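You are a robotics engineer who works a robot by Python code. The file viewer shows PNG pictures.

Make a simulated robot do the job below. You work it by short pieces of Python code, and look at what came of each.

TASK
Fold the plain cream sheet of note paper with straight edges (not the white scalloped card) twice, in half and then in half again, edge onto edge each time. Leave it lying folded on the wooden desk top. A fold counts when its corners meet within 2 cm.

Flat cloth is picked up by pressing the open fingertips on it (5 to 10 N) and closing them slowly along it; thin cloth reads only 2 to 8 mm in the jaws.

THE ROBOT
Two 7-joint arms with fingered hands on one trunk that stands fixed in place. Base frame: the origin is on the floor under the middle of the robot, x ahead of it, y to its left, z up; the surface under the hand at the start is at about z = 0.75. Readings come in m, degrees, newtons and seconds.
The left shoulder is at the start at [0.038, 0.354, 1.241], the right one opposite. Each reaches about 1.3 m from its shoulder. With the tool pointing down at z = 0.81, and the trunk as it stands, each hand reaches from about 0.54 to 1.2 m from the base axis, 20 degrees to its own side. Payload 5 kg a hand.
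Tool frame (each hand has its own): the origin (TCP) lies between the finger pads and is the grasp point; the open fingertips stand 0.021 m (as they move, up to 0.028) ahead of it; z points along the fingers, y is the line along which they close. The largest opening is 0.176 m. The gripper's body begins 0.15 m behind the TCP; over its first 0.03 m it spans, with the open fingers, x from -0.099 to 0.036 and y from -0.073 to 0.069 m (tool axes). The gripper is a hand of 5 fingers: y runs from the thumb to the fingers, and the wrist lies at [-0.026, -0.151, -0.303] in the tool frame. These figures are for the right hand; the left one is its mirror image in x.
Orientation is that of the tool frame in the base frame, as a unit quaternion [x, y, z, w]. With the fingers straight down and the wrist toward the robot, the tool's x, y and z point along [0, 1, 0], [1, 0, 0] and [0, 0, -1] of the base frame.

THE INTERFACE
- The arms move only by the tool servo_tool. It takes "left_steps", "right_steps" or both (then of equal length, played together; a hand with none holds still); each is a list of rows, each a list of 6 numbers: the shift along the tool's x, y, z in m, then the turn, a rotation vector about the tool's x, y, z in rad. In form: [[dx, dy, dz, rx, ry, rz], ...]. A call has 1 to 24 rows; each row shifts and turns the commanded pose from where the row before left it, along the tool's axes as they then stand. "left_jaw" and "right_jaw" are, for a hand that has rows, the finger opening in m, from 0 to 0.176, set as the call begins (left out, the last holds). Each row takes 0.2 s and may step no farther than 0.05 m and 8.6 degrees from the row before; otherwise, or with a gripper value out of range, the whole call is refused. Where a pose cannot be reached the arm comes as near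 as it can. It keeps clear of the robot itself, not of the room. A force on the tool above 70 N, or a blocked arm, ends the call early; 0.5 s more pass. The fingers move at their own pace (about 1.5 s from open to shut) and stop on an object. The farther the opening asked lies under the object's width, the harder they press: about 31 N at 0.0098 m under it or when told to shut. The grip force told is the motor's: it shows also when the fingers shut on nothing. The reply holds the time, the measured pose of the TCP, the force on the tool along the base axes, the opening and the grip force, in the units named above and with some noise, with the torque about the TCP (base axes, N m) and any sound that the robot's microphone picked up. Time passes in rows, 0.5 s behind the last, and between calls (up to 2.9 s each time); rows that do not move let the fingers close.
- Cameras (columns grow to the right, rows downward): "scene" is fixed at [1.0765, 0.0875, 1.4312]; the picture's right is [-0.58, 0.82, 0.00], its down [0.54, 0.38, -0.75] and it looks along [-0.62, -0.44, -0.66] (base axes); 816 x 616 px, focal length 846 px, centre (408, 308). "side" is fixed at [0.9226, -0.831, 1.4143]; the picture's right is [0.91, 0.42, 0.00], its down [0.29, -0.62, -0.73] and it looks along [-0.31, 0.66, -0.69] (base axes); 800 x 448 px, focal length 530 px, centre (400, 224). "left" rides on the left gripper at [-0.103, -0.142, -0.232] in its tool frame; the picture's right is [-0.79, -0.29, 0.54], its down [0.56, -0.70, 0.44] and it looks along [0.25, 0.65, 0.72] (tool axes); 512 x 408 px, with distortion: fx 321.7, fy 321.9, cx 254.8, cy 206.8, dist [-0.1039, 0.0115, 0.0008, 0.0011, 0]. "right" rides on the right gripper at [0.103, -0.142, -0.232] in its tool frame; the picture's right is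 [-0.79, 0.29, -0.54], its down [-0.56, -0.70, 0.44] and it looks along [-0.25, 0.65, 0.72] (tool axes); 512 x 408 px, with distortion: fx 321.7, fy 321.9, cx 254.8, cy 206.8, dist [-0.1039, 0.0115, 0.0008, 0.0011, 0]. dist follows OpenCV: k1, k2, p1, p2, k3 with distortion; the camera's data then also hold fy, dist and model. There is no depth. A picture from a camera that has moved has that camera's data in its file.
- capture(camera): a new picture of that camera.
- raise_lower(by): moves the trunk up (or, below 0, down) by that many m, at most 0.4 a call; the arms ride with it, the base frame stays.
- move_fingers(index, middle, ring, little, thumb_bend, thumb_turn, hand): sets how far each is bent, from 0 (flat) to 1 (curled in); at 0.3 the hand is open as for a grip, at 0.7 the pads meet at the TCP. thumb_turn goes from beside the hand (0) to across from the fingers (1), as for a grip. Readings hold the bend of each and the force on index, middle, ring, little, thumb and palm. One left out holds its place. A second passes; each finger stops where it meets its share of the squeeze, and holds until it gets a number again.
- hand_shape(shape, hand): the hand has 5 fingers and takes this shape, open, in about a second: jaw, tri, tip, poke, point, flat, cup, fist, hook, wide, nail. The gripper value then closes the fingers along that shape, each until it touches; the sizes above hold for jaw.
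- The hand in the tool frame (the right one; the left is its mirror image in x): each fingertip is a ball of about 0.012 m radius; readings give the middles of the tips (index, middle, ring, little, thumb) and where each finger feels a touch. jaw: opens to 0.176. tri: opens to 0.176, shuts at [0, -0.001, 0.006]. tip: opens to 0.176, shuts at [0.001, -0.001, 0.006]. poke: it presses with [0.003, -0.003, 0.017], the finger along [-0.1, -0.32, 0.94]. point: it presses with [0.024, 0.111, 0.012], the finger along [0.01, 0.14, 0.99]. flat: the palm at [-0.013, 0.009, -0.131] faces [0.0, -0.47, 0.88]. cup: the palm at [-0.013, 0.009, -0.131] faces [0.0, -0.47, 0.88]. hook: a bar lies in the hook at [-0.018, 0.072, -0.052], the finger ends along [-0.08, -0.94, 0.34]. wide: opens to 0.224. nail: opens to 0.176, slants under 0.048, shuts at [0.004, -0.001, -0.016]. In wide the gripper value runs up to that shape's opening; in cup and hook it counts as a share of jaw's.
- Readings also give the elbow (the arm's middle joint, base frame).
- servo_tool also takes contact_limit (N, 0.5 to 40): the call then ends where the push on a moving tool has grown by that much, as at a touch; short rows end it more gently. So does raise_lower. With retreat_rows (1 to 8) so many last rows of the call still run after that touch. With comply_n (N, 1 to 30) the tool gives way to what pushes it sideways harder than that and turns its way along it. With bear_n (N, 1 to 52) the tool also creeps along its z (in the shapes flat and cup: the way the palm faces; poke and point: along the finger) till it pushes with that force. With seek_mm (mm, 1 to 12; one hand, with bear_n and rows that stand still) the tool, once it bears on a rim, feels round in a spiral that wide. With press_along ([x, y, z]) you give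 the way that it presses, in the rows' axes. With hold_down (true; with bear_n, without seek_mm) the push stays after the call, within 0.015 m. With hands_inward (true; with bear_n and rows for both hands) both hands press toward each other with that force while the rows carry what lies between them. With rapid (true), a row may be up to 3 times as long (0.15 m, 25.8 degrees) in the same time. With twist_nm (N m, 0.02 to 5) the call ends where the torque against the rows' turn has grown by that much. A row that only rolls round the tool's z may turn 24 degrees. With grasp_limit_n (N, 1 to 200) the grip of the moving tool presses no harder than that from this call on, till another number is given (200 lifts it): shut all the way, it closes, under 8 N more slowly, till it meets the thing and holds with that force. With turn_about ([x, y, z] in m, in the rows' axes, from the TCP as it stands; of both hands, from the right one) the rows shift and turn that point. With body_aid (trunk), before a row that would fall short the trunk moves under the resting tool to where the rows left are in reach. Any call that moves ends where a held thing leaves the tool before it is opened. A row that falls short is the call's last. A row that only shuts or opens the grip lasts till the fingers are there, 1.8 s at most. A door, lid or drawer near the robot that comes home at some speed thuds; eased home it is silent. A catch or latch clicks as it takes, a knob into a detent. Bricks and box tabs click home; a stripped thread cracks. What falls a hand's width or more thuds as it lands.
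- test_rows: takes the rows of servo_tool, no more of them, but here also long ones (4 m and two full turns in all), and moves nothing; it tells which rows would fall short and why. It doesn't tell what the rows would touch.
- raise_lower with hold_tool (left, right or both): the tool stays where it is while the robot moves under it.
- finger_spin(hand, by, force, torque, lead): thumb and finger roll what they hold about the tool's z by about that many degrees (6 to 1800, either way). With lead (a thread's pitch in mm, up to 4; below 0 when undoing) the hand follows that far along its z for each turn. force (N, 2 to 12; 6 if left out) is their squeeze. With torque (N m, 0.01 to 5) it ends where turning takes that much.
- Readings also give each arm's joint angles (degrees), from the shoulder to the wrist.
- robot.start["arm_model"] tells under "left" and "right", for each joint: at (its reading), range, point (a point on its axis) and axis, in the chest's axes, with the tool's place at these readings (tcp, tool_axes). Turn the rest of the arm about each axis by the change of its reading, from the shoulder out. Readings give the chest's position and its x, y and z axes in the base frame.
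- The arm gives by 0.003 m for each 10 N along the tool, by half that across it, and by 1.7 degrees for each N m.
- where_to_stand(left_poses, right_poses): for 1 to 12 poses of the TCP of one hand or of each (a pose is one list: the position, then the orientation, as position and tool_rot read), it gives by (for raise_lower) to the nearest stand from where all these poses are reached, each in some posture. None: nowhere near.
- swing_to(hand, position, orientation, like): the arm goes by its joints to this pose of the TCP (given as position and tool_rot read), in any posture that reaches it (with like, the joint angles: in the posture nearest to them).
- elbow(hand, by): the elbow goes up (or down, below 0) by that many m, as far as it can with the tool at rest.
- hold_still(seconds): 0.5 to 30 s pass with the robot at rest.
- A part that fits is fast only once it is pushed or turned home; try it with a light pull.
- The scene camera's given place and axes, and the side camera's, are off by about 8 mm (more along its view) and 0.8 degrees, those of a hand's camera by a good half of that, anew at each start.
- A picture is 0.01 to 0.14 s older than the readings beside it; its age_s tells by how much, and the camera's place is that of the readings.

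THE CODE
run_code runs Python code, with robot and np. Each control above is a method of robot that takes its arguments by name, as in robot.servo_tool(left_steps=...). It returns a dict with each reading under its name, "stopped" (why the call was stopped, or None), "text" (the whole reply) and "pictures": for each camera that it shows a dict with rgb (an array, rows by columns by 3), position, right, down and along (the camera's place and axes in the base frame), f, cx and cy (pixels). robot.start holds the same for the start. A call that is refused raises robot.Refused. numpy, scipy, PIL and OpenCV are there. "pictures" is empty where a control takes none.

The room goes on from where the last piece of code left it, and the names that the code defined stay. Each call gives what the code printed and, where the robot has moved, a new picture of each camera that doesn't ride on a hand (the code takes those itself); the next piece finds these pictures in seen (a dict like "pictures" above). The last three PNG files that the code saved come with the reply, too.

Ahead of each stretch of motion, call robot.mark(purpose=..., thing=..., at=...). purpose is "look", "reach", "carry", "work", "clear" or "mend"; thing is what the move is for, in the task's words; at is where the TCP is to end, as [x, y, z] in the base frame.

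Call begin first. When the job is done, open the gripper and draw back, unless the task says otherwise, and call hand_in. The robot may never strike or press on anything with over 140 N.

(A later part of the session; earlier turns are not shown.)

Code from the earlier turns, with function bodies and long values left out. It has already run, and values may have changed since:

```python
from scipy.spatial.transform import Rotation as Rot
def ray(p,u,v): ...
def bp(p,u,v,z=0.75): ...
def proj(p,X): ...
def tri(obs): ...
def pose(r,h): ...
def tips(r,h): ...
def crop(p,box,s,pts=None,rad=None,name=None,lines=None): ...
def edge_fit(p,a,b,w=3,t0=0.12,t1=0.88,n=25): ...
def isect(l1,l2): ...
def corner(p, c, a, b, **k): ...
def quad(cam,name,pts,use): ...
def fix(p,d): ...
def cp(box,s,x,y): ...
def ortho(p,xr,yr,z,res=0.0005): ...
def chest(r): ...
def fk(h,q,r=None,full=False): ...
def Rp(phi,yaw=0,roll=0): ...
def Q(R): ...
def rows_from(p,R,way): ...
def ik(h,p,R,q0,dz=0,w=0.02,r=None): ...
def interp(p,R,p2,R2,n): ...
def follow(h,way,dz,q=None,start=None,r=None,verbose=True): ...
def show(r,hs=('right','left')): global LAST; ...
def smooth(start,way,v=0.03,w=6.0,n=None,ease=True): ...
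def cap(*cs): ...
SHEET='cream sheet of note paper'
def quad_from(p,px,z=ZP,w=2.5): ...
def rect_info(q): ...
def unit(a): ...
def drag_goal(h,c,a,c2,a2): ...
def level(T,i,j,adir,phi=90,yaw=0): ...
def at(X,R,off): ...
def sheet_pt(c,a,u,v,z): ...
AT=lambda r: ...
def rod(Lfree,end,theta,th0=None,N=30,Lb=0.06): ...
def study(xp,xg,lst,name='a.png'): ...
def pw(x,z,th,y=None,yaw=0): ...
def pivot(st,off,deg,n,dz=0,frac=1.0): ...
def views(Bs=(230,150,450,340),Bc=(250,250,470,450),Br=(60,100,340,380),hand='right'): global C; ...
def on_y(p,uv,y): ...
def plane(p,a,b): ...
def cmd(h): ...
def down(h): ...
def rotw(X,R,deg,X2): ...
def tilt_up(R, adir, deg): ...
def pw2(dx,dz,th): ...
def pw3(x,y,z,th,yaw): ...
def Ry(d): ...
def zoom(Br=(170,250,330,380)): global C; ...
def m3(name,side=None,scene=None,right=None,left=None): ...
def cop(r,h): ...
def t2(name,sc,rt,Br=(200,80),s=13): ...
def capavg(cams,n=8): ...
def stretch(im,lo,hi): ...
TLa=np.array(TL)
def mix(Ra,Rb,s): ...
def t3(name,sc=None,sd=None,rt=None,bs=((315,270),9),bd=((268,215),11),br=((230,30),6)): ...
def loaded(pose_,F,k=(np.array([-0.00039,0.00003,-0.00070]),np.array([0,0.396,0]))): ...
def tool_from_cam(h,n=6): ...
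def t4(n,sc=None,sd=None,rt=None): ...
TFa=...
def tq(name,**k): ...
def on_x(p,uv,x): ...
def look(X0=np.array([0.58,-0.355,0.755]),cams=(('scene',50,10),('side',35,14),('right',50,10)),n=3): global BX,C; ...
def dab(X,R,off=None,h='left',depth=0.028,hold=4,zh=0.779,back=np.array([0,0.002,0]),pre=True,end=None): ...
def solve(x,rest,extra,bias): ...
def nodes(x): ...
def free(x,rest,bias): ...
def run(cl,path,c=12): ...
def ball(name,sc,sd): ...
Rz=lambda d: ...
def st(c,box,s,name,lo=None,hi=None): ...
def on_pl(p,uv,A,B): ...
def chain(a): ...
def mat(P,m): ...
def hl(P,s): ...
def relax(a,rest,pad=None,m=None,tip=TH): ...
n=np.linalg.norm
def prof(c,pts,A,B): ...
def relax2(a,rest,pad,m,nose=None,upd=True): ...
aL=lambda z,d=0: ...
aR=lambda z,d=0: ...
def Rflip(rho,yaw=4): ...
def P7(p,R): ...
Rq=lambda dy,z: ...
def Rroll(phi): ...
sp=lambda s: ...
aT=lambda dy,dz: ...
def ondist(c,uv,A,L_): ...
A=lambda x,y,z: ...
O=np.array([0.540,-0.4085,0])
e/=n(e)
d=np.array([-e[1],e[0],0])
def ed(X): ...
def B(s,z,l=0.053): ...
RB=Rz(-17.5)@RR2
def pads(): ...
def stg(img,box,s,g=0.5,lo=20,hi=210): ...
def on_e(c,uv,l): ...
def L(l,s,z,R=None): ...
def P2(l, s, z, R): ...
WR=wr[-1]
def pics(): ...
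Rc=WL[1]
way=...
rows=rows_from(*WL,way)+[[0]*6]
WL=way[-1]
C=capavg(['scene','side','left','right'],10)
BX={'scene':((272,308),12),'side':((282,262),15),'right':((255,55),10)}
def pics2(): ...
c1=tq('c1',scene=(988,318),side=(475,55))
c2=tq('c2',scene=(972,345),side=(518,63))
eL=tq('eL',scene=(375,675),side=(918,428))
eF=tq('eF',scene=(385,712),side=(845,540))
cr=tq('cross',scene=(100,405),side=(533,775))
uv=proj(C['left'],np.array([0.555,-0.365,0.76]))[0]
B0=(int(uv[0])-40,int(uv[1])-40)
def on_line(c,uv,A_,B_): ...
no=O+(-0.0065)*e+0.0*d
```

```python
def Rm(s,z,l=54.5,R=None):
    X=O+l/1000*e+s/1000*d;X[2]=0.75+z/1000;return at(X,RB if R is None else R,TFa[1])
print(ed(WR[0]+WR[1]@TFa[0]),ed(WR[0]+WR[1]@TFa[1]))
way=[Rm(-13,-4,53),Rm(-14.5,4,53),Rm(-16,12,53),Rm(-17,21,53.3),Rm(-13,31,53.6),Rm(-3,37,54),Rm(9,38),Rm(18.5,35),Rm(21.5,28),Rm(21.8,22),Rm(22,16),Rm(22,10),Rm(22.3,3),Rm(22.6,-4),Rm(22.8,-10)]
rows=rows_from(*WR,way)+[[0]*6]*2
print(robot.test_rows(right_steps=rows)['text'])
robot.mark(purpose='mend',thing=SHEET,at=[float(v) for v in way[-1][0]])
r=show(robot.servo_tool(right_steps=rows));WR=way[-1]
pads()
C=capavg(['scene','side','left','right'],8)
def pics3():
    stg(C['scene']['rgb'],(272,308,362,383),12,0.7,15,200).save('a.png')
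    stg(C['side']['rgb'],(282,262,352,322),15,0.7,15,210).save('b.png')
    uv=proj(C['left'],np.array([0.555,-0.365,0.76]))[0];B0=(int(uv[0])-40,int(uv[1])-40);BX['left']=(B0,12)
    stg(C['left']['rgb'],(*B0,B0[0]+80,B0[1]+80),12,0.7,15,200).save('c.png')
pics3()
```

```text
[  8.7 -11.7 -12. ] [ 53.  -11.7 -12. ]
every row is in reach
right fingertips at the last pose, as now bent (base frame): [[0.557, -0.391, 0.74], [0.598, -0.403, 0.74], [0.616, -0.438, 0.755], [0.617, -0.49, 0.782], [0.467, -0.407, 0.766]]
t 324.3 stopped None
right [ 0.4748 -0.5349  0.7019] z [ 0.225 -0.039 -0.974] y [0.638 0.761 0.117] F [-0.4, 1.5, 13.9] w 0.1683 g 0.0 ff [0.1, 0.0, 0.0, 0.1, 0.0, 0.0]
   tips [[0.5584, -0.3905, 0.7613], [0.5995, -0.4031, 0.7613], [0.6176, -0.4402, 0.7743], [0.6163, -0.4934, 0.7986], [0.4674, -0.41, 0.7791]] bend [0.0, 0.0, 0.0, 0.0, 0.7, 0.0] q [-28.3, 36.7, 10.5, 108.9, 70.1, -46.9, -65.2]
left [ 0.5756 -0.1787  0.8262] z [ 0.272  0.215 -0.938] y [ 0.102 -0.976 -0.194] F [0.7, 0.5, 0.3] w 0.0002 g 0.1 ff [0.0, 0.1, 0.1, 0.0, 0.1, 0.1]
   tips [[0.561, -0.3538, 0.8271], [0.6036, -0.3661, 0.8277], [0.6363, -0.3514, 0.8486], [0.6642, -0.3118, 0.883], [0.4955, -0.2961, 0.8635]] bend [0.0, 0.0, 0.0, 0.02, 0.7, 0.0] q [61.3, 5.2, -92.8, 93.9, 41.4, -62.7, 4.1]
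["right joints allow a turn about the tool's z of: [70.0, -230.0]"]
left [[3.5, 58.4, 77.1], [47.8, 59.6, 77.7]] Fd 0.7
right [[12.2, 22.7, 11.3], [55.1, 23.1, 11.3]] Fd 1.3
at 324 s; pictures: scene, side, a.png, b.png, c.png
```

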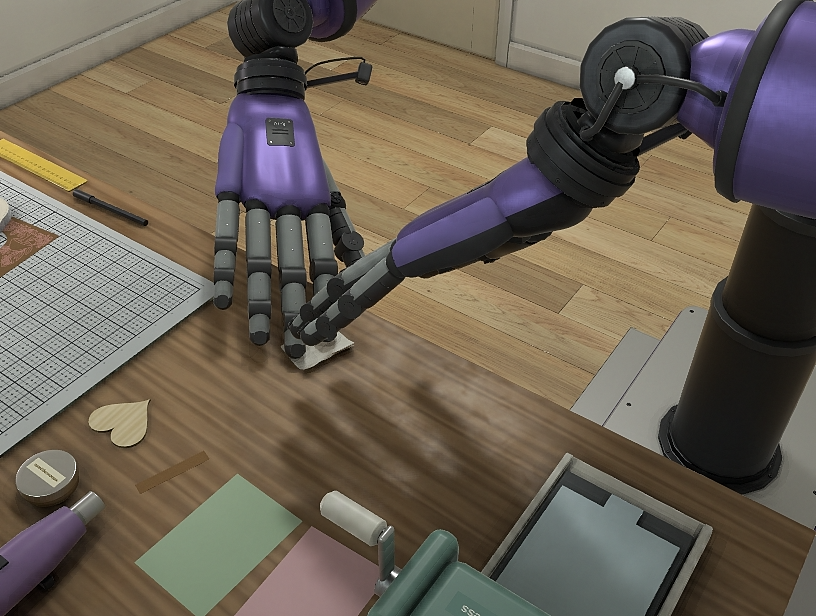

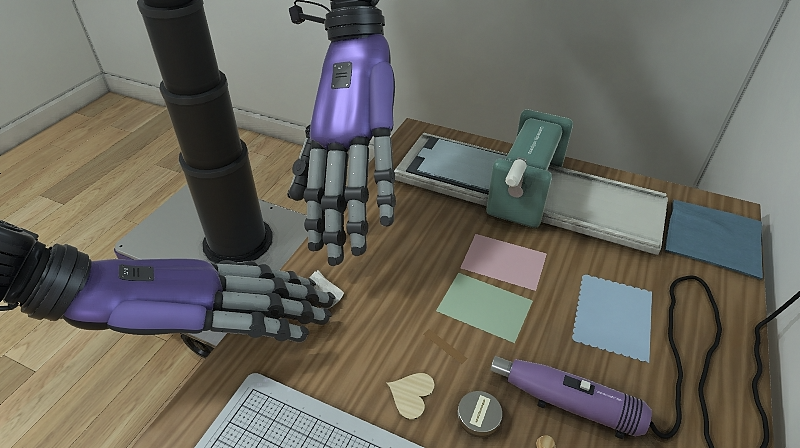

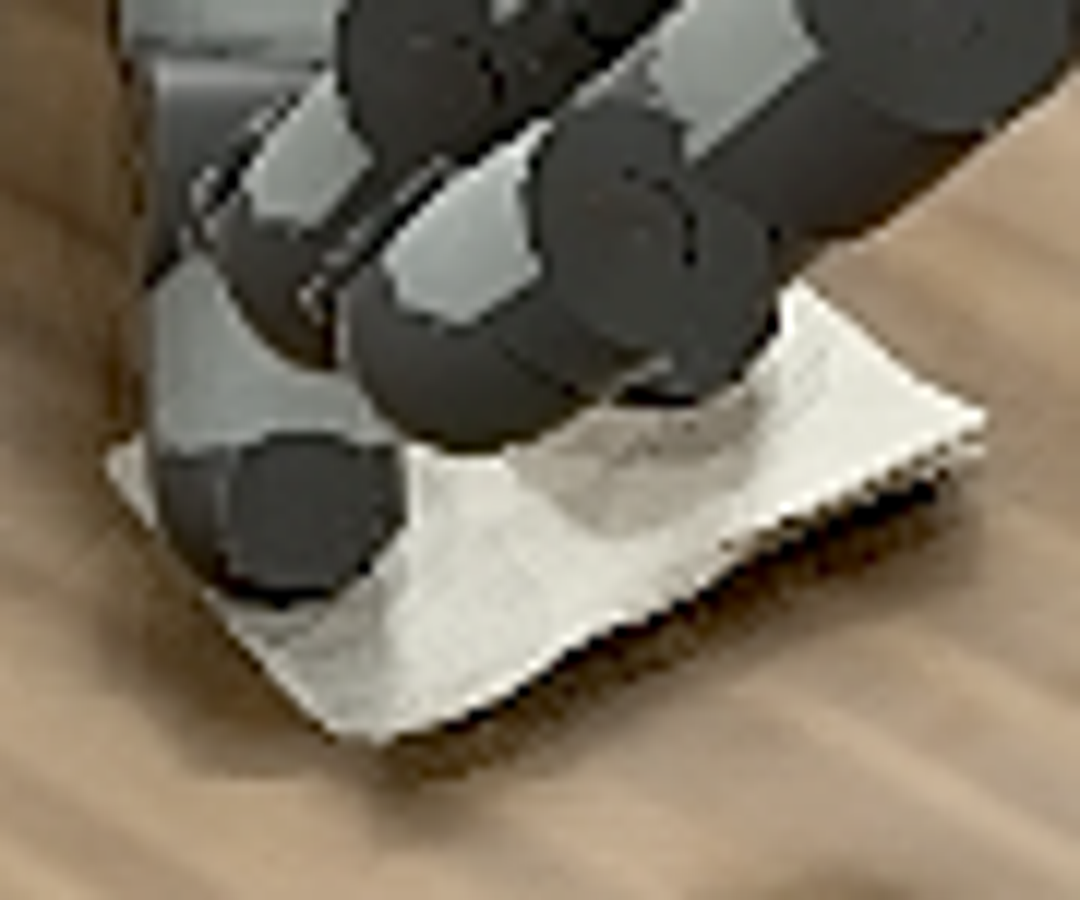

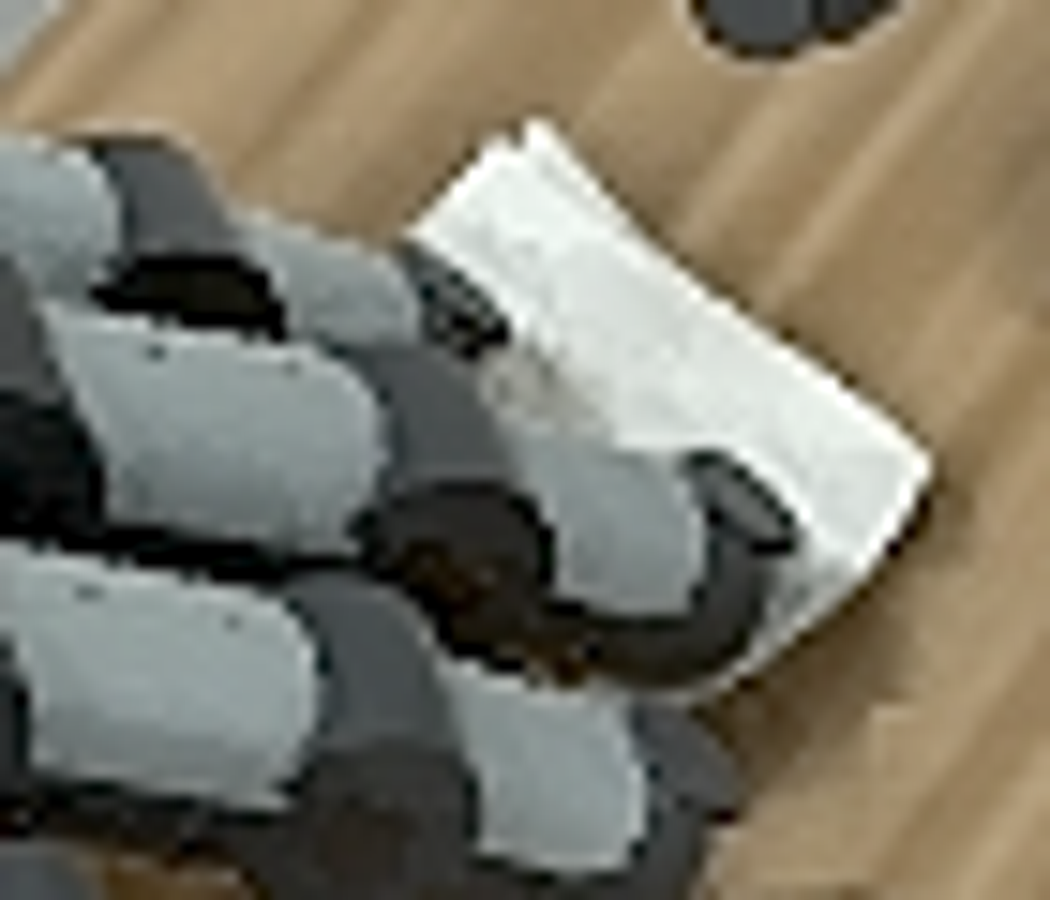

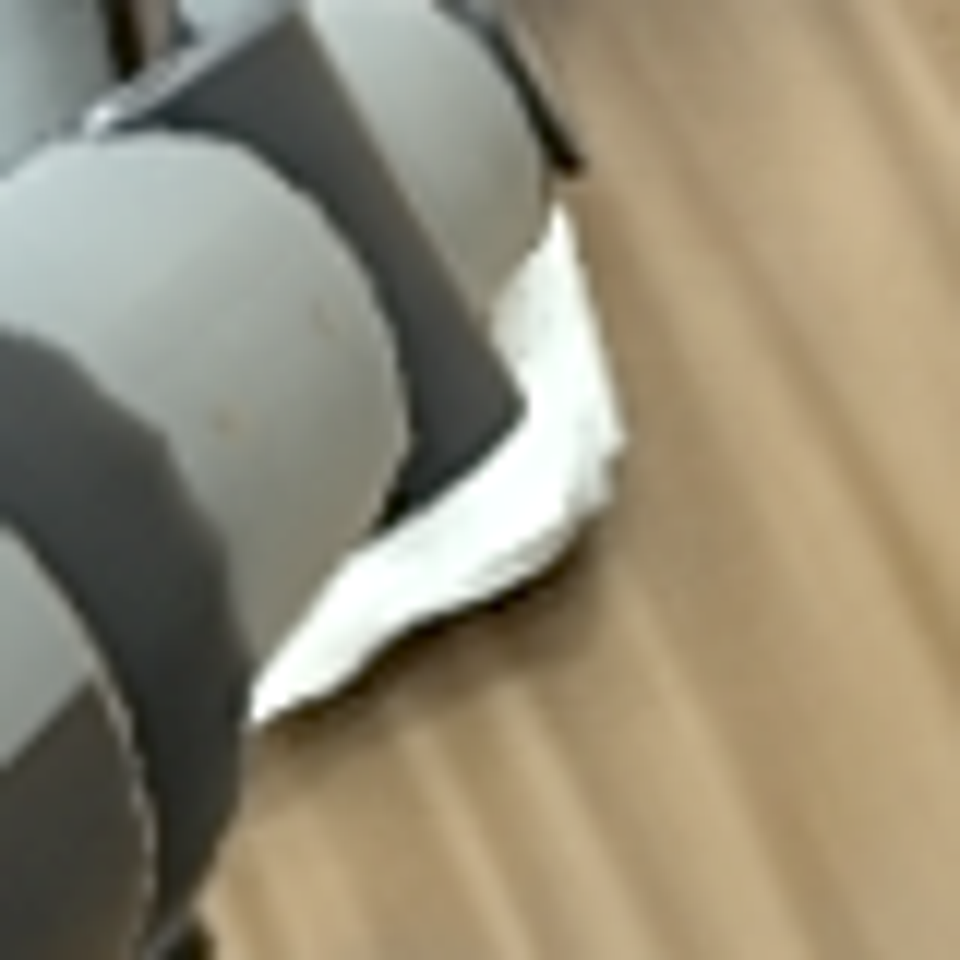

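```python
c1=tq('c1',scene=(990,412),side=(503,133));print(ed(c1))
c2=tq('c2',scene=(990,452),side=(535,113));print(ed(c2))
eL=tq('eL',scene=(375,742),side=(935,465));print(ed(eL))
for z in (0.752,0.755,0.758): print('cross',ed(bp(C['scene'],*cp(*BX['scene'],105,465),z)))
# mouth edge: intersect scene rays with the side-camera curve
def curve_tri(ptsA,cA,ptsB,cB):
    out=[]
    Bp=np.array(ptsB,float);t=np.linspace(0,len(Bp)-1,200);Bi=np.c_[np.interp(t,range(len(Bp)),Bp[:,0]),np.interp(t,range(len(Bp)),Bp[:,1])]
    for uv in ptsA:
        best=None
        for b in Bi:
            X,er=tri([(C[cA],*cp(*BX[cA],*uv)),(C[cB],*cp(*BX[cB],*b))])
            if best is None or max(er)<best[1]: best=(X,max(er))
        out.append(ed(best[0]).tolist())
    return out
print(curve_tri([(450,720),(520,688),(600,635),(700,588),(780,535),(860,495),(930,468)],'scene',[(535,113),(580,168),(640,228),(700,280),(760,322),(850,385),(935,465)],'side'))
print('crease side',[on_line('side',uv,O+0.0625*e,eL) for uv in [(720,695),(770,650),(820,610),(865,570),(900,520),(935,465)]])
```

```text
c1 [ 0.5523 -0.3547  0.7617] [0.0001 0.0001]
[-4.5 55.  11.7]
c2 [ 0.5554 -0.3515  0.7619] [0.001 0.001]
[-2.5 59.  11.9]
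eL [ 0.6178 -0.3751  0.7601] [0.0006 0.0006]
[64.1 55.3 10.1]
cross [62.3  1.6  2. ]
cross [63.7  4.4  5. ]
cross [65.   7.2  8. ]
[[57.2, 56.4, 9.0], [50.0, 57.1, 9.2], [40.7, 56.5, 10.2], [29.5, 56.4, 9.6], [20.2, 56.0, 10.8], [11.5, 56.6, 11.4], [4.2, 57.6, 11.4]]
crease side [[24.0, 1.0], [30.9, 2.0], [37.9, 2.3], [44.2, 3.2], [49.5, 6.8], [54.8, 11.1]]
at 324 s; pictures: none, as the robot has not moved
```

```python
Rd=Rz(-2.5)@Rc
way=smooth(WL,[L(2,61.5,30,Rd)],n=4)+[L(2,62,24,Rd),L(2,62.8,19.5,Rd),L(2,64,15,Rd),L(2,65,11,Rd),L(1,66.3,6,Rd),L(0,67.8,0,Rd),L(-1,69.5,-6,Rd),L(-2,71,-11,Rd)]
print(ed(way[-1][0]+way[-1][1]@TLa[0]),ed(way[-1][0]+way[-1][1]@TLa[1]))
rows=rows_from(*WL,way)+[[0]*6]*2
print(robot.test_rows(left_steps=rows)['text'])
robot.mark(purpose='mend',thing=SHEET,at=[float(v) for v in way[-1][0]])
r=show(robot.servo_tool(left_steps=rows));WL=way[-1]
pads()
C=capavg(['scene','side','left','right'],8);pics3()
```

```text
[ -2.  71. -11.] [ 41.6  69.2 -11. ]
every row is in reach
left fingertips at the last pose, as now bent (base frame): [[0.56, -0.341, 0.739], [0.601, -0.355, 0.739], [0.635, -0.343, 0.76], [0.664, -0.304, 0.794], [0.496, -0.281, 0.775]]
t 327.6 stopped None
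right [ 0.4765 -0.535   0.702 ] z [ 0.225 -0.029 -0.974] y [0.64  0.758 0.125] F [-1.6, -0.7, 14.5] w 0.0001 g 0.0 ff [0.0, 0.1, 0.0, 0.0, 0.1, 0.0]
   tips [[0.5598, -0.394, 0.7613], [0.6015, -0.4059, 0.7615], [0.6196, -0.4416, 0.7754], [0.6182, -0.495, 0.7991], [0.4695, -0.4109, 0.7806]] bend [0.0, 0.0, 0.0, 0.0, 0.7, 0.0] q [-28.3, 36.7, 10.6, 108.6, 71.0, -46.8, -65.6]
left [ 0.5818 -0.1706  0.7444] z [ 0.279  0.143 -0.95 ] y [ 0.067 -0.989 -0.129] F [2.6, -2.9, 10.8] w 0.0002 g 0.3 ff [4.0, 5.3, 0.0, 0.1, 0.1, 0.1]
   tips [[0.5616, -0.345, 0.7587], [0.6023, -0.3596, 0.7597], [0.6363, -0.3436, 0.7783], [0.6656, -0.3028, 0.81], [0.4976, -0.2823, 0.7892]] bend [0.0, 0.0, 0.0, 0.02, 0.7, 0.0] q [56.1, 7.5, -94.9, 88.7, 38.1, -51.2, 0.1]
["left joints allow a turn about the tool's z of: [80.0, -120.0]"]
left [[1.4, 67.1, 8.7], [44.7, 65.4, 9.7]] Fd -2.0
right [[14.5, 19.8, 11.3], [57.8, 21.0, 11.5]] Fd -1.1
at 328 s; pictures: scene, side, a.png, b.png, c.png
```

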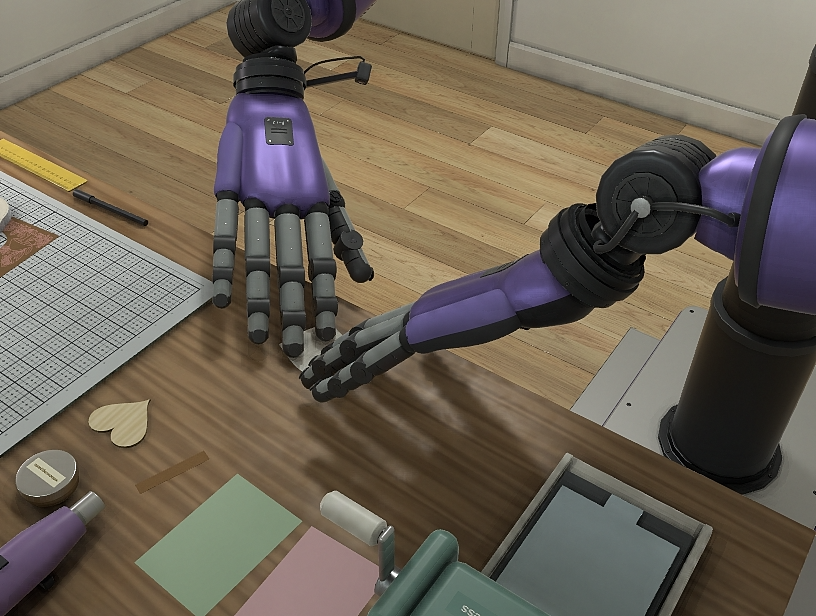

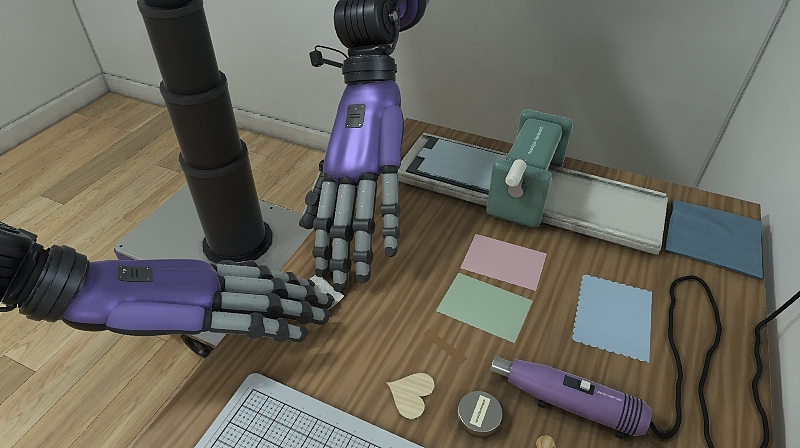

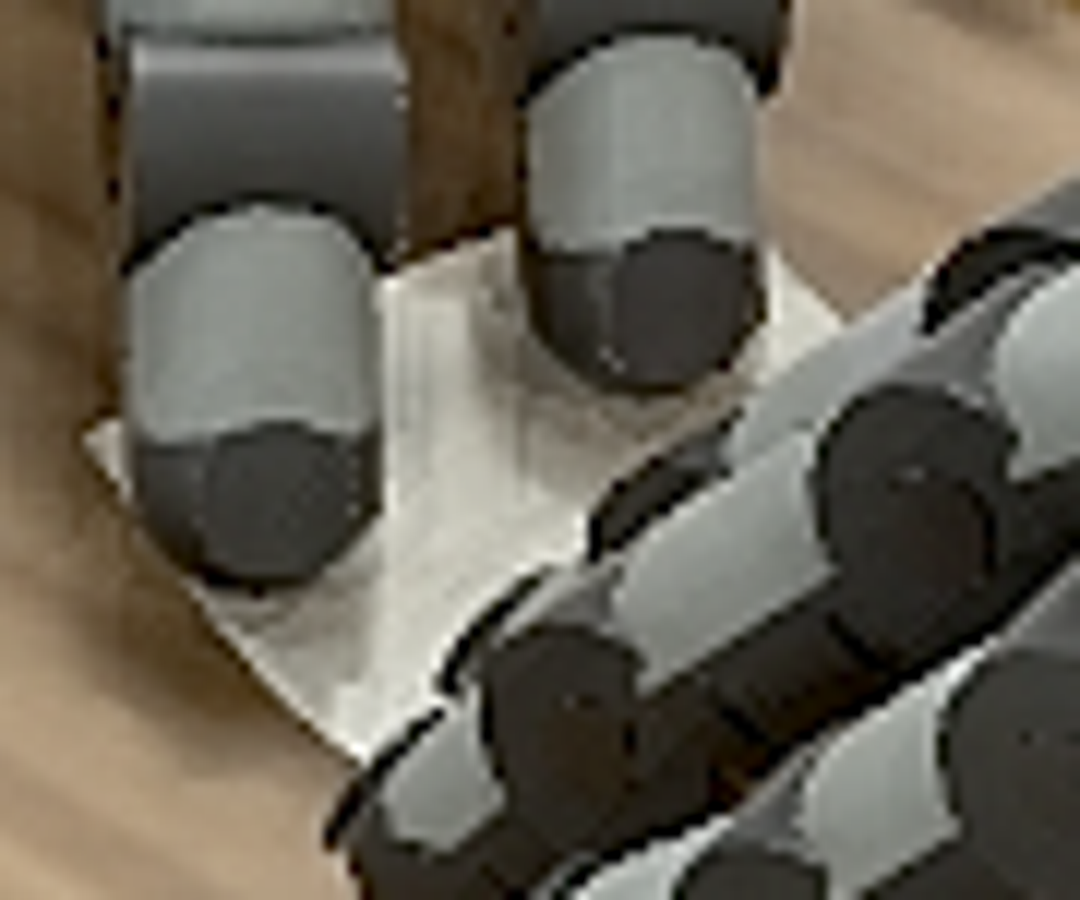

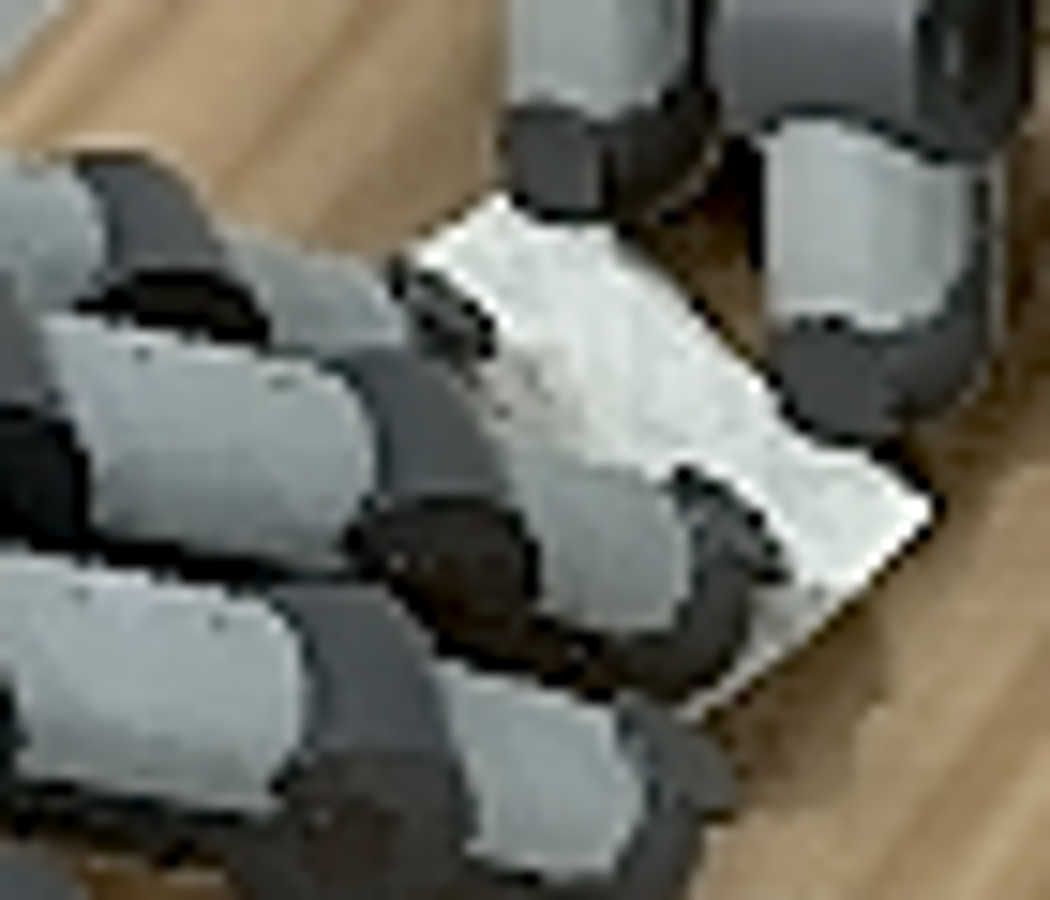

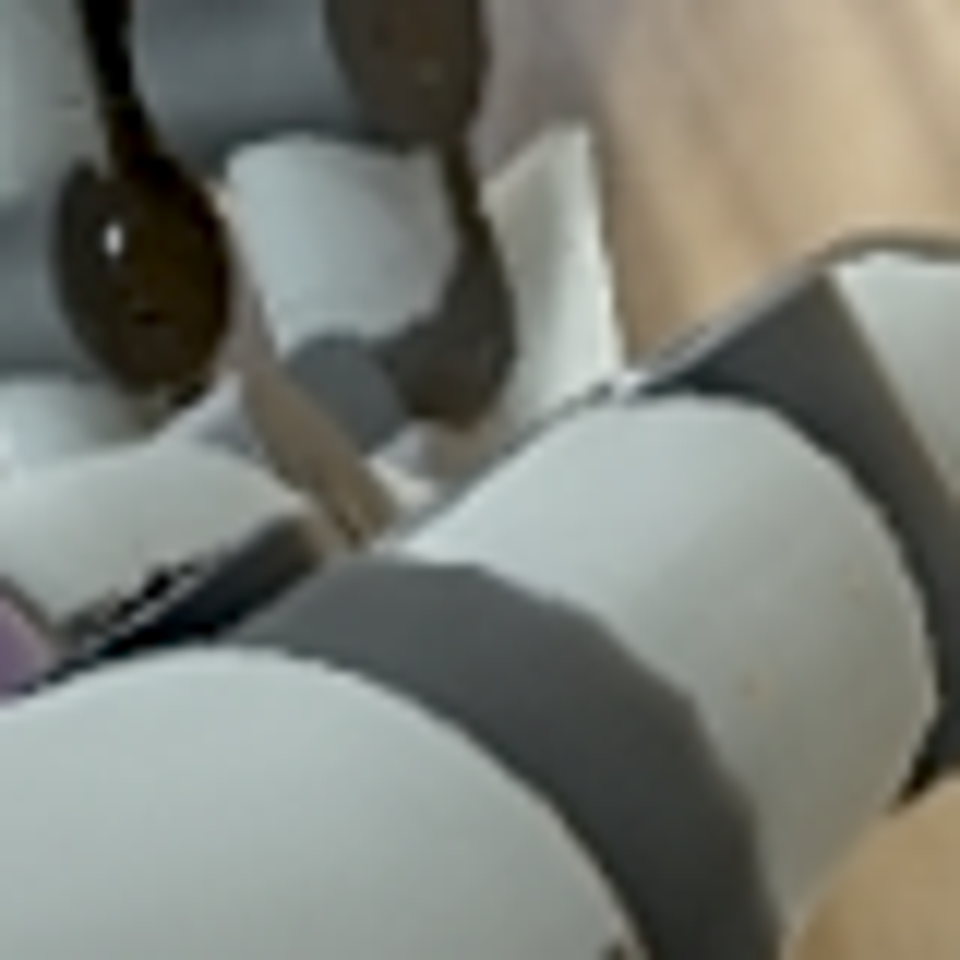

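```python
for z in (0.751,0.753,0.755,0.757,0.759):
    print(z,[ed(bp(C['side'],*cp(*BX['side'],*uv),z)).tolist() for uv in [(497,195),(620,235),(700,315),(775,398),(880,465),(937,512)]])
print('crease side',[on_line('side',uv,O+0.0635*e,O+0.0645*e+0.055*d) for uv in [(700,715),(770,660),(830,610),(880,562),(937,512)]])
print('crease scene',[on_line('scene',uv,O+0.0635*e,O+0.0645*e+0.055*d) for uv in [(85,437),(130,505),(215,625),(280,700),(360,765)]])
print('open edge side',[on_line('side',uv,O-0.005*e,O-0.004*e+0.055*d) for uv in [(410,250),(450,225),(497,195)]])
stg(C['side']['rgb'],(303,268,350,312),22,1.0,100,215).save('a.png')
stg(C['side']['rgb'],(303,268,350,312),22,0.6,5,150).save('b.png')
```

```text
0.751 [[-6.0, 54.0, 1.0], [8.4, 59.2, 1.0], [23.4, 57.3, 1.0], [38.0, 54.9, 1.0], [53.2, 56.1, 1.0], [62.3, 55.8, 1.0]]
0.753 [[-4.6, 53.0, 3.0], [9.8, 58.2, 3.0], [24.8, 56.3, 3.0], [39.4, 53.9, 3.0], [54.5, 55.1, 3.0], [63.6, 54.7, 3.0]]
0.755 [[-3.1, 52.0, 5.0], [11.3, 57.1, 5.0], [26.2, 55.3, 5.0], [40.8, 52.8, 5.0], [55.8, 54.1, 5.0], [64.9, 53.7, 5.0]]
0.757 [[-1.6, 51.0, 7.0], [12.7, 56.1, 7.0], [27.6, 54.3, 7.0], [42.1, 51.8, 7.0], [57.1, 53.0, 7.0], [66.2, 52.7, 7.0]]
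0.759 [[-0.1, 50.0, 9.0], [14.2, 55.1, 9.0], [29.0, 53.2, 9.0], [43.5, 50.8, 9.0], [58.4, 52.0, 9.0], [67.5, 51.7, 9.0]]
crease side [[20.6, 1.4], [30.3, 1.5], [38.7, 2.0], [45.9, 3.5], [54.1, 4.3]]
crease scene [[0.5, 5.6], [8.7, 3.0], [24.1, -0.6], [36.2, -0.7], [51.5, 3.4]]
open edge side [[40.5, 4.8], [46.1, 4.2], [52.7, 3.7]]
at 328 s; pictures: a.png, b.png
```

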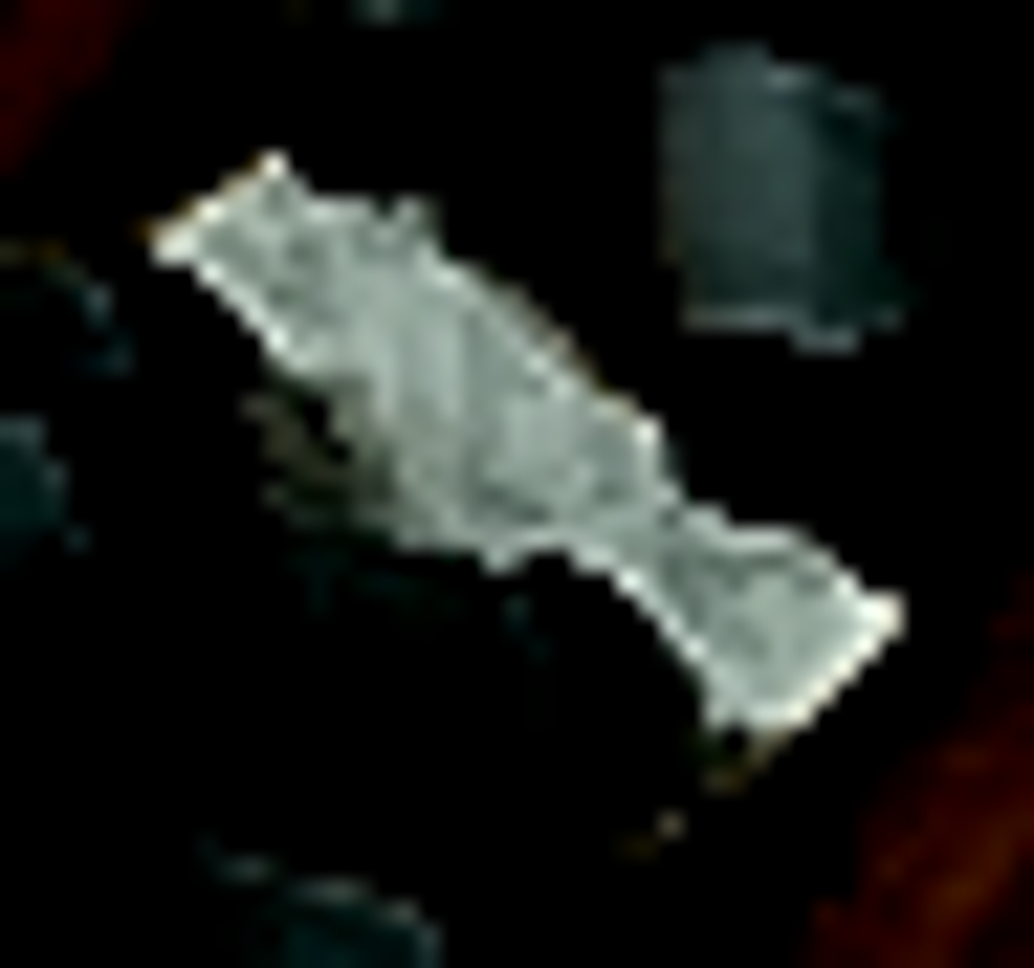

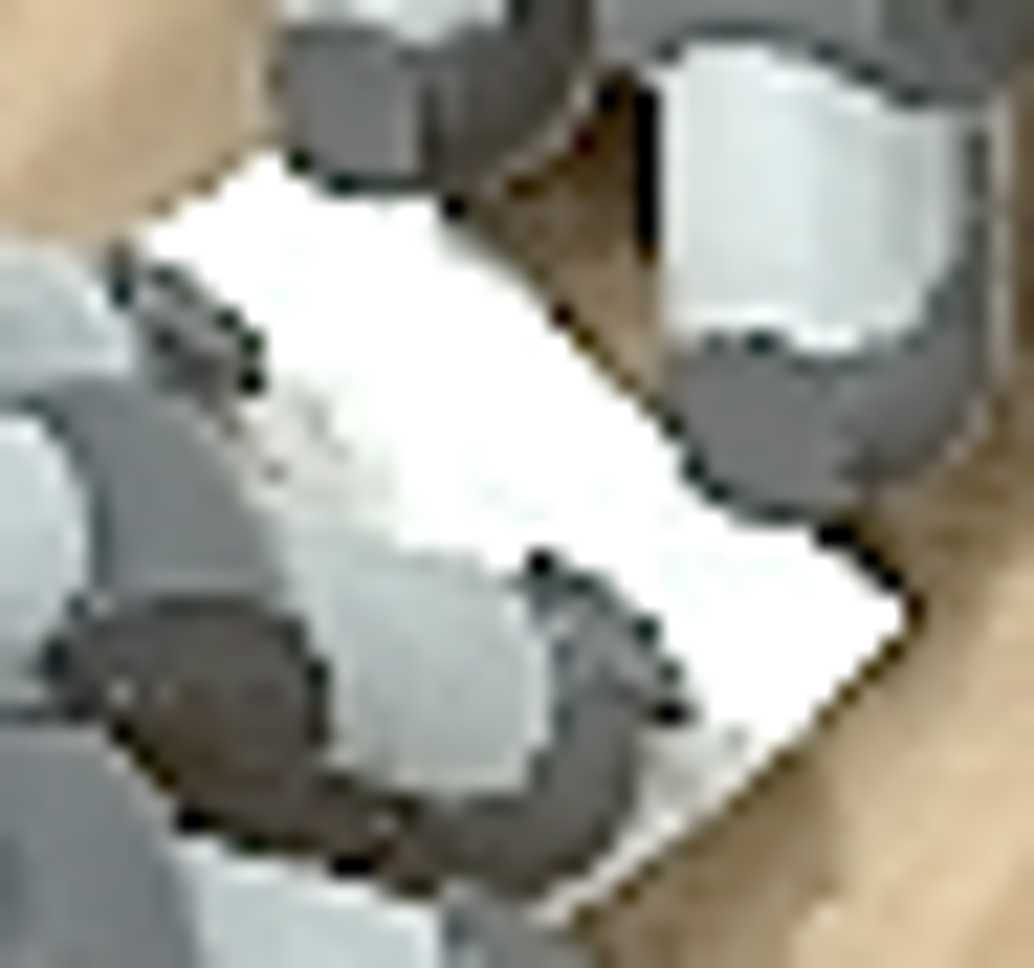

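```python
prevC=C
WR0=WR
Re=lambda a:Rot.from_rotvec(np.radians(a)*e).as_matrix()
N_=8
wl=[L(-2,71-2.6*s,-11+1.0*s,Re(12*s)@Rd) for s in np.arange(1,N_+1)/N_]
wr=[(WR0[0]+d*0.006*min(1,1.6*s),WR0[1]) for s in np.arange(1,N_+1)/N_]
rl=rows_from(*WL,wl)+[[0]*6]*2;rr=rows_from(*WR,wr)+[[0]*6]*2
t=robot.test_rows(left_steps=rl,right_steps=rr)['text'];print(t)
if t.startswith('every row is in reach'):
    robot.mark(purpose='mend',thing=SHEET,at=[float(v) for v in wr[-1][0]])
    r=show(robot.servo_tool(left_steps=rl,right_steps=rr));WL=wl[-1];WR=wr[-1]
    pads()
    C=capavg(['scene','side','left','right'],8);pics3()
```

```text
every row is in reach
left fingertips at the last pose, as now bent (base frame): [[0.559, -0.346, 0.741], [0.6, -0.36, 0.74], [0.632, -0.35, 0.764], [0.659, -0.319, 0.807], [0.493, -0.291, 0.783]]
right fingertips at the last pose, as now bent (base frame): [[0.558, -0.385, 0.741], [0.601, -0.397, 0.74], [0.618, -0.432, 0.754], [0.619, -0.484, 0.782], [0.469, -0.402, 0.765]]
t 330.2 stopped None
right [ 0.4755 -0.5317  0.7029] z [ 0.227 -0.028 -0.973] y [0.643 0.755 0.128] F [-4.1, -5.5, 14.0] w 0.0001 g 0.1 ff [0.1, 0.0, 0.1, 0.0, 0.0, 0.1]
   tips [[0.5594, -0.3894, 0.7626], [0.6006, -0.4021, 0.7639], [0.6188, -0.439, 0.7768], [0.6171, -0.4925, 0.8005], [0.4688, -0.4077, 0.7817]] bend [0.0, 0.0, 0.0, 0.0, 0.7, 0.0] q [-28.1, 36.5, 10.3, 108.8, 70.5, -46.6, -65.0]
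left [ 0.5802 -0.1758  0.7819] z [ 0.335  0.313 -0.889] y [ 0.088 -0.95  -0.301] F [1.2, 8.6, 15.6] w 0.0002 g 0.1 ff [7.3, 3.5, 0.0, 0.0, 0.1, 0.0]
   tips [[0.5622, -0.3483, 0.7624], [0.6038, -0.3619, 0.7625], [0.6349, -0.3519, 0.7874], [0.6616, -0.3174, 0.8277], [0.4949, -0.294, 0.8004]] bend [0.0, 0.0, 0.0, 0.02, 0.7, 0.0] q [59.7, 1.1, -96.1, 88.3, 37.4, -65.5, 1.9]
["left joints allow a turn about the tool's z of: [60.0, -90.0]", "right joints allow a turn about the tool's z of: [70.0, -230.0]"]
left [[3.0, 64.1, 12.4], [46.8, 63.7, 12.5]] Fd 8.6
right [[12.7, 24.0, 12.6], [55.8, 24.4, 13.9]] Fd -6.5
at 330 s; pictures: scene, side, a.png, b.png, c.png
```

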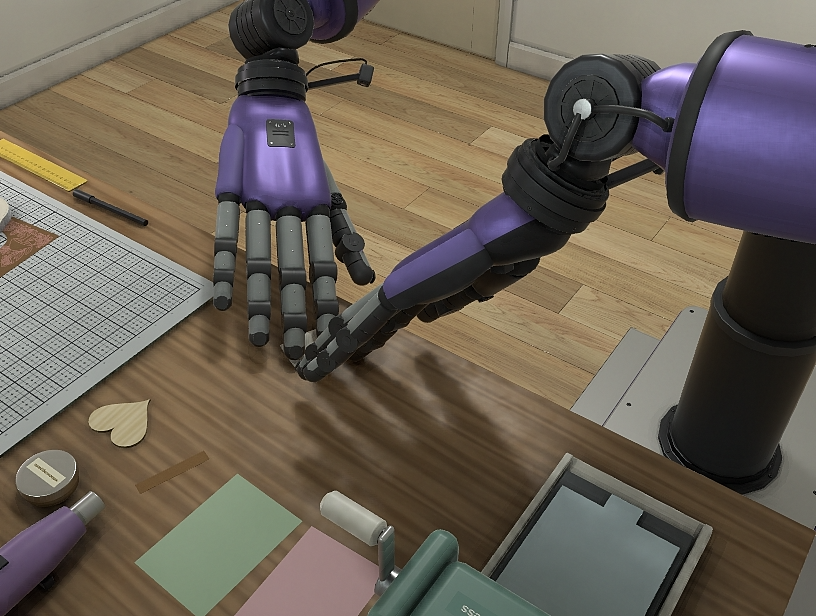

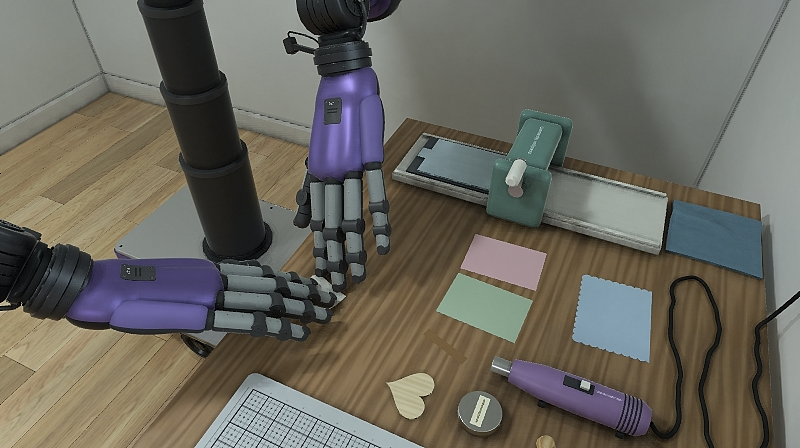

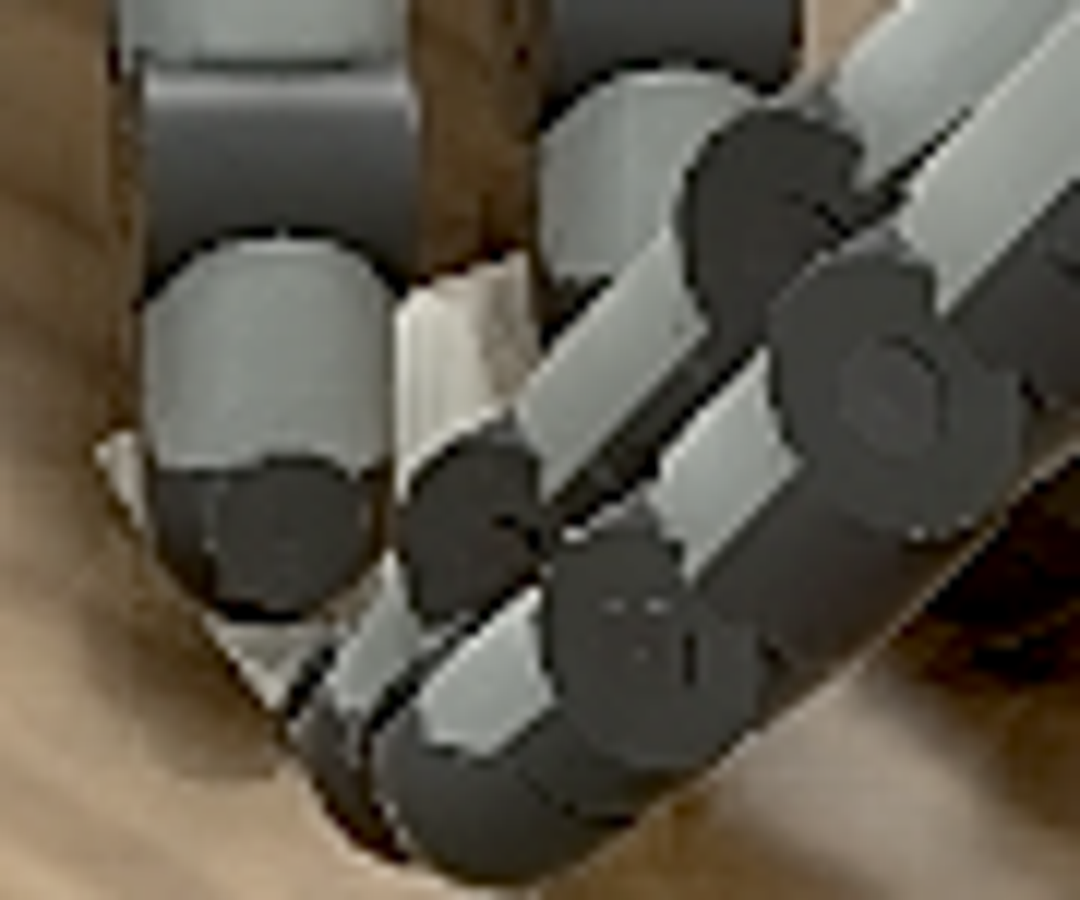

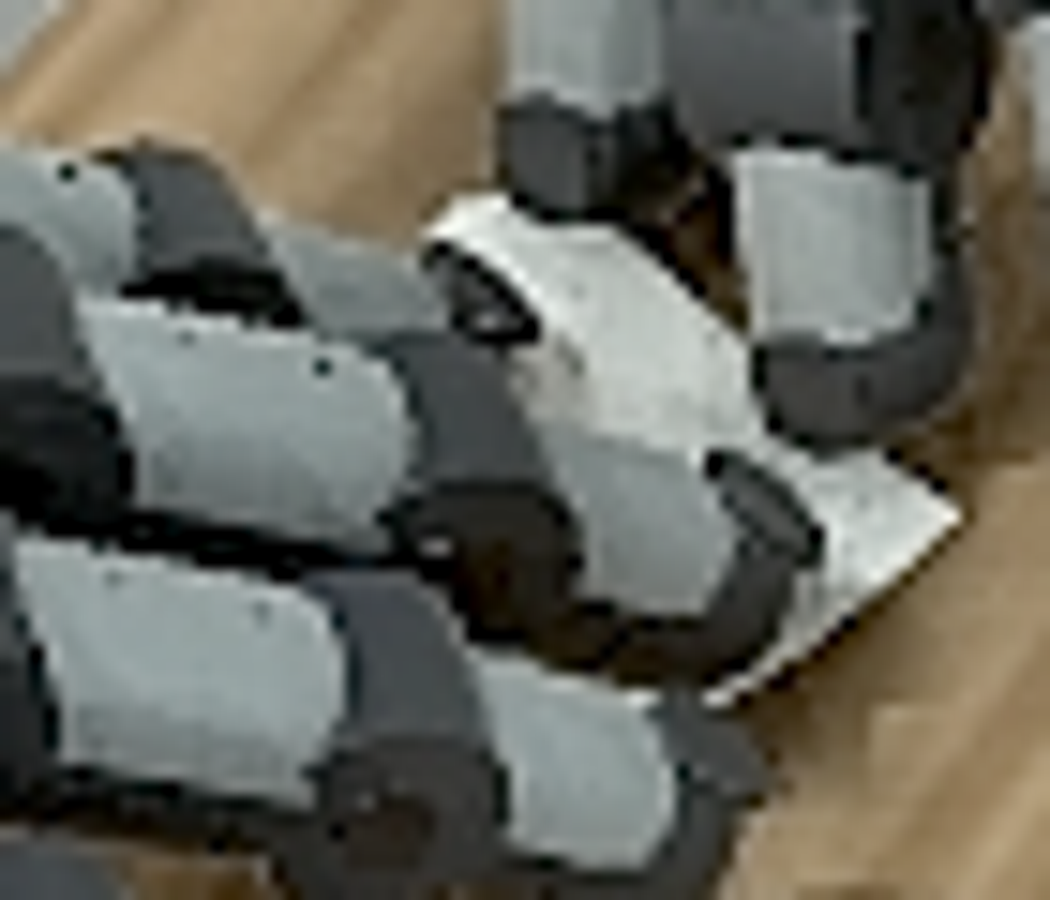

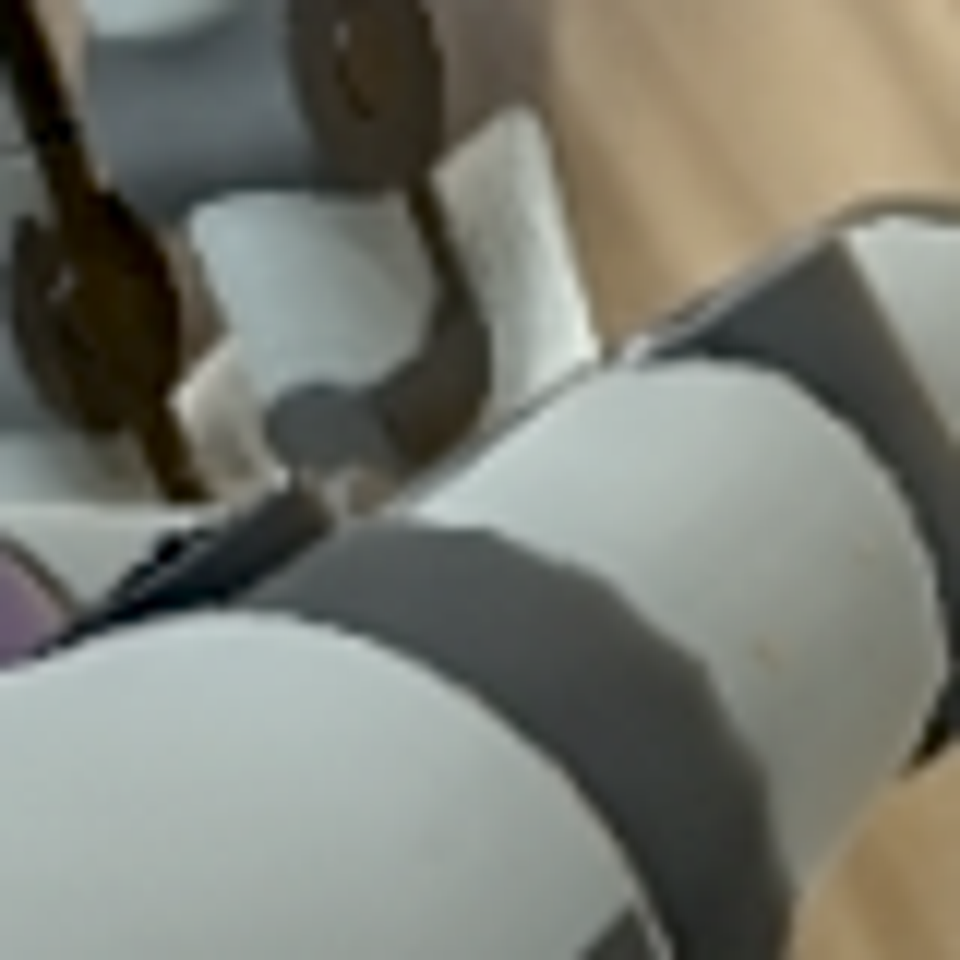

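```python
for z in (0.751,0.753,0.755):
    print(z,[ed(bp(C['side'],*cp(*BX['side'],*uv),z)).tolist() for uv in [(500,195),(610,230),(690,295),(750,352),(880,455),(962,515)]])
print('crease side',[on_line('side',uv,O+0.0635*e,O+0.0645*e+0.055*d) for uv in [(730,700),(790,655),(850,605),(900,565),(962,515)]])
print('open edge side',[on_line('side',uv,O-0.005*e,O-0.004*e+0.055*d) for uv in [(420,238),(440,215),(460,198),(500,195)]])
stg(C['side']['rgb'],(303,268,350,312),22,1.0,100,215).save('a.png')
stg(C['side']['rgb'],(303,268,350,312),22,0.6,5,150).save('b.png')
uv=proj(C['right'],O+0.0*e+0.048*d+[0,0,0.755])[0];B0=(int(uv[0])-30,int(uv[1])-30);print(B0)
stg(C['right']['rgb'],(*B0,B0[0]+60,B0[1]+60),16,0.7,15,200).save('c.png')
```

```text
0.751 [[-5.8, 54.2, 1.0], [7.0, 59.0, 1.0], [20.5, 58.5, 1.0], [31.3, 57.4, 1.0], [52.2, 57.0, 1.0], [64.6, 57.3, 1.0]]
0.753 [[-4.3, 53.2, 3.0], [8.5, 57.9, 3.0], [21.9, 57.5, 3.0], [32.7, 56.4, 3.0], [53.5, 56.0, 3.0], [65.9, 56.2, 3.0]]
0.755 [[-2.8, 52.2, 5.0], [9.9, 56.9, 5.0], [23.3, 56.5, 5.0], [34.0, 55.4, 5.0], [54.8, 55.0, 5.0], [67.2, 55.2, 5.0]]
crease side [[24.6, 0.2], [32.9, -0.1], [41.3, 0.4], [48.4, 0.6], [57.3, 0.9]]
open edge side [[42.0, 5.5], [45.0, 6.7], [47.9, 7.1], [53.1, 3.4]]
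(260, 76)
at 330 s; pictures: a.png, b.png, c.png
```

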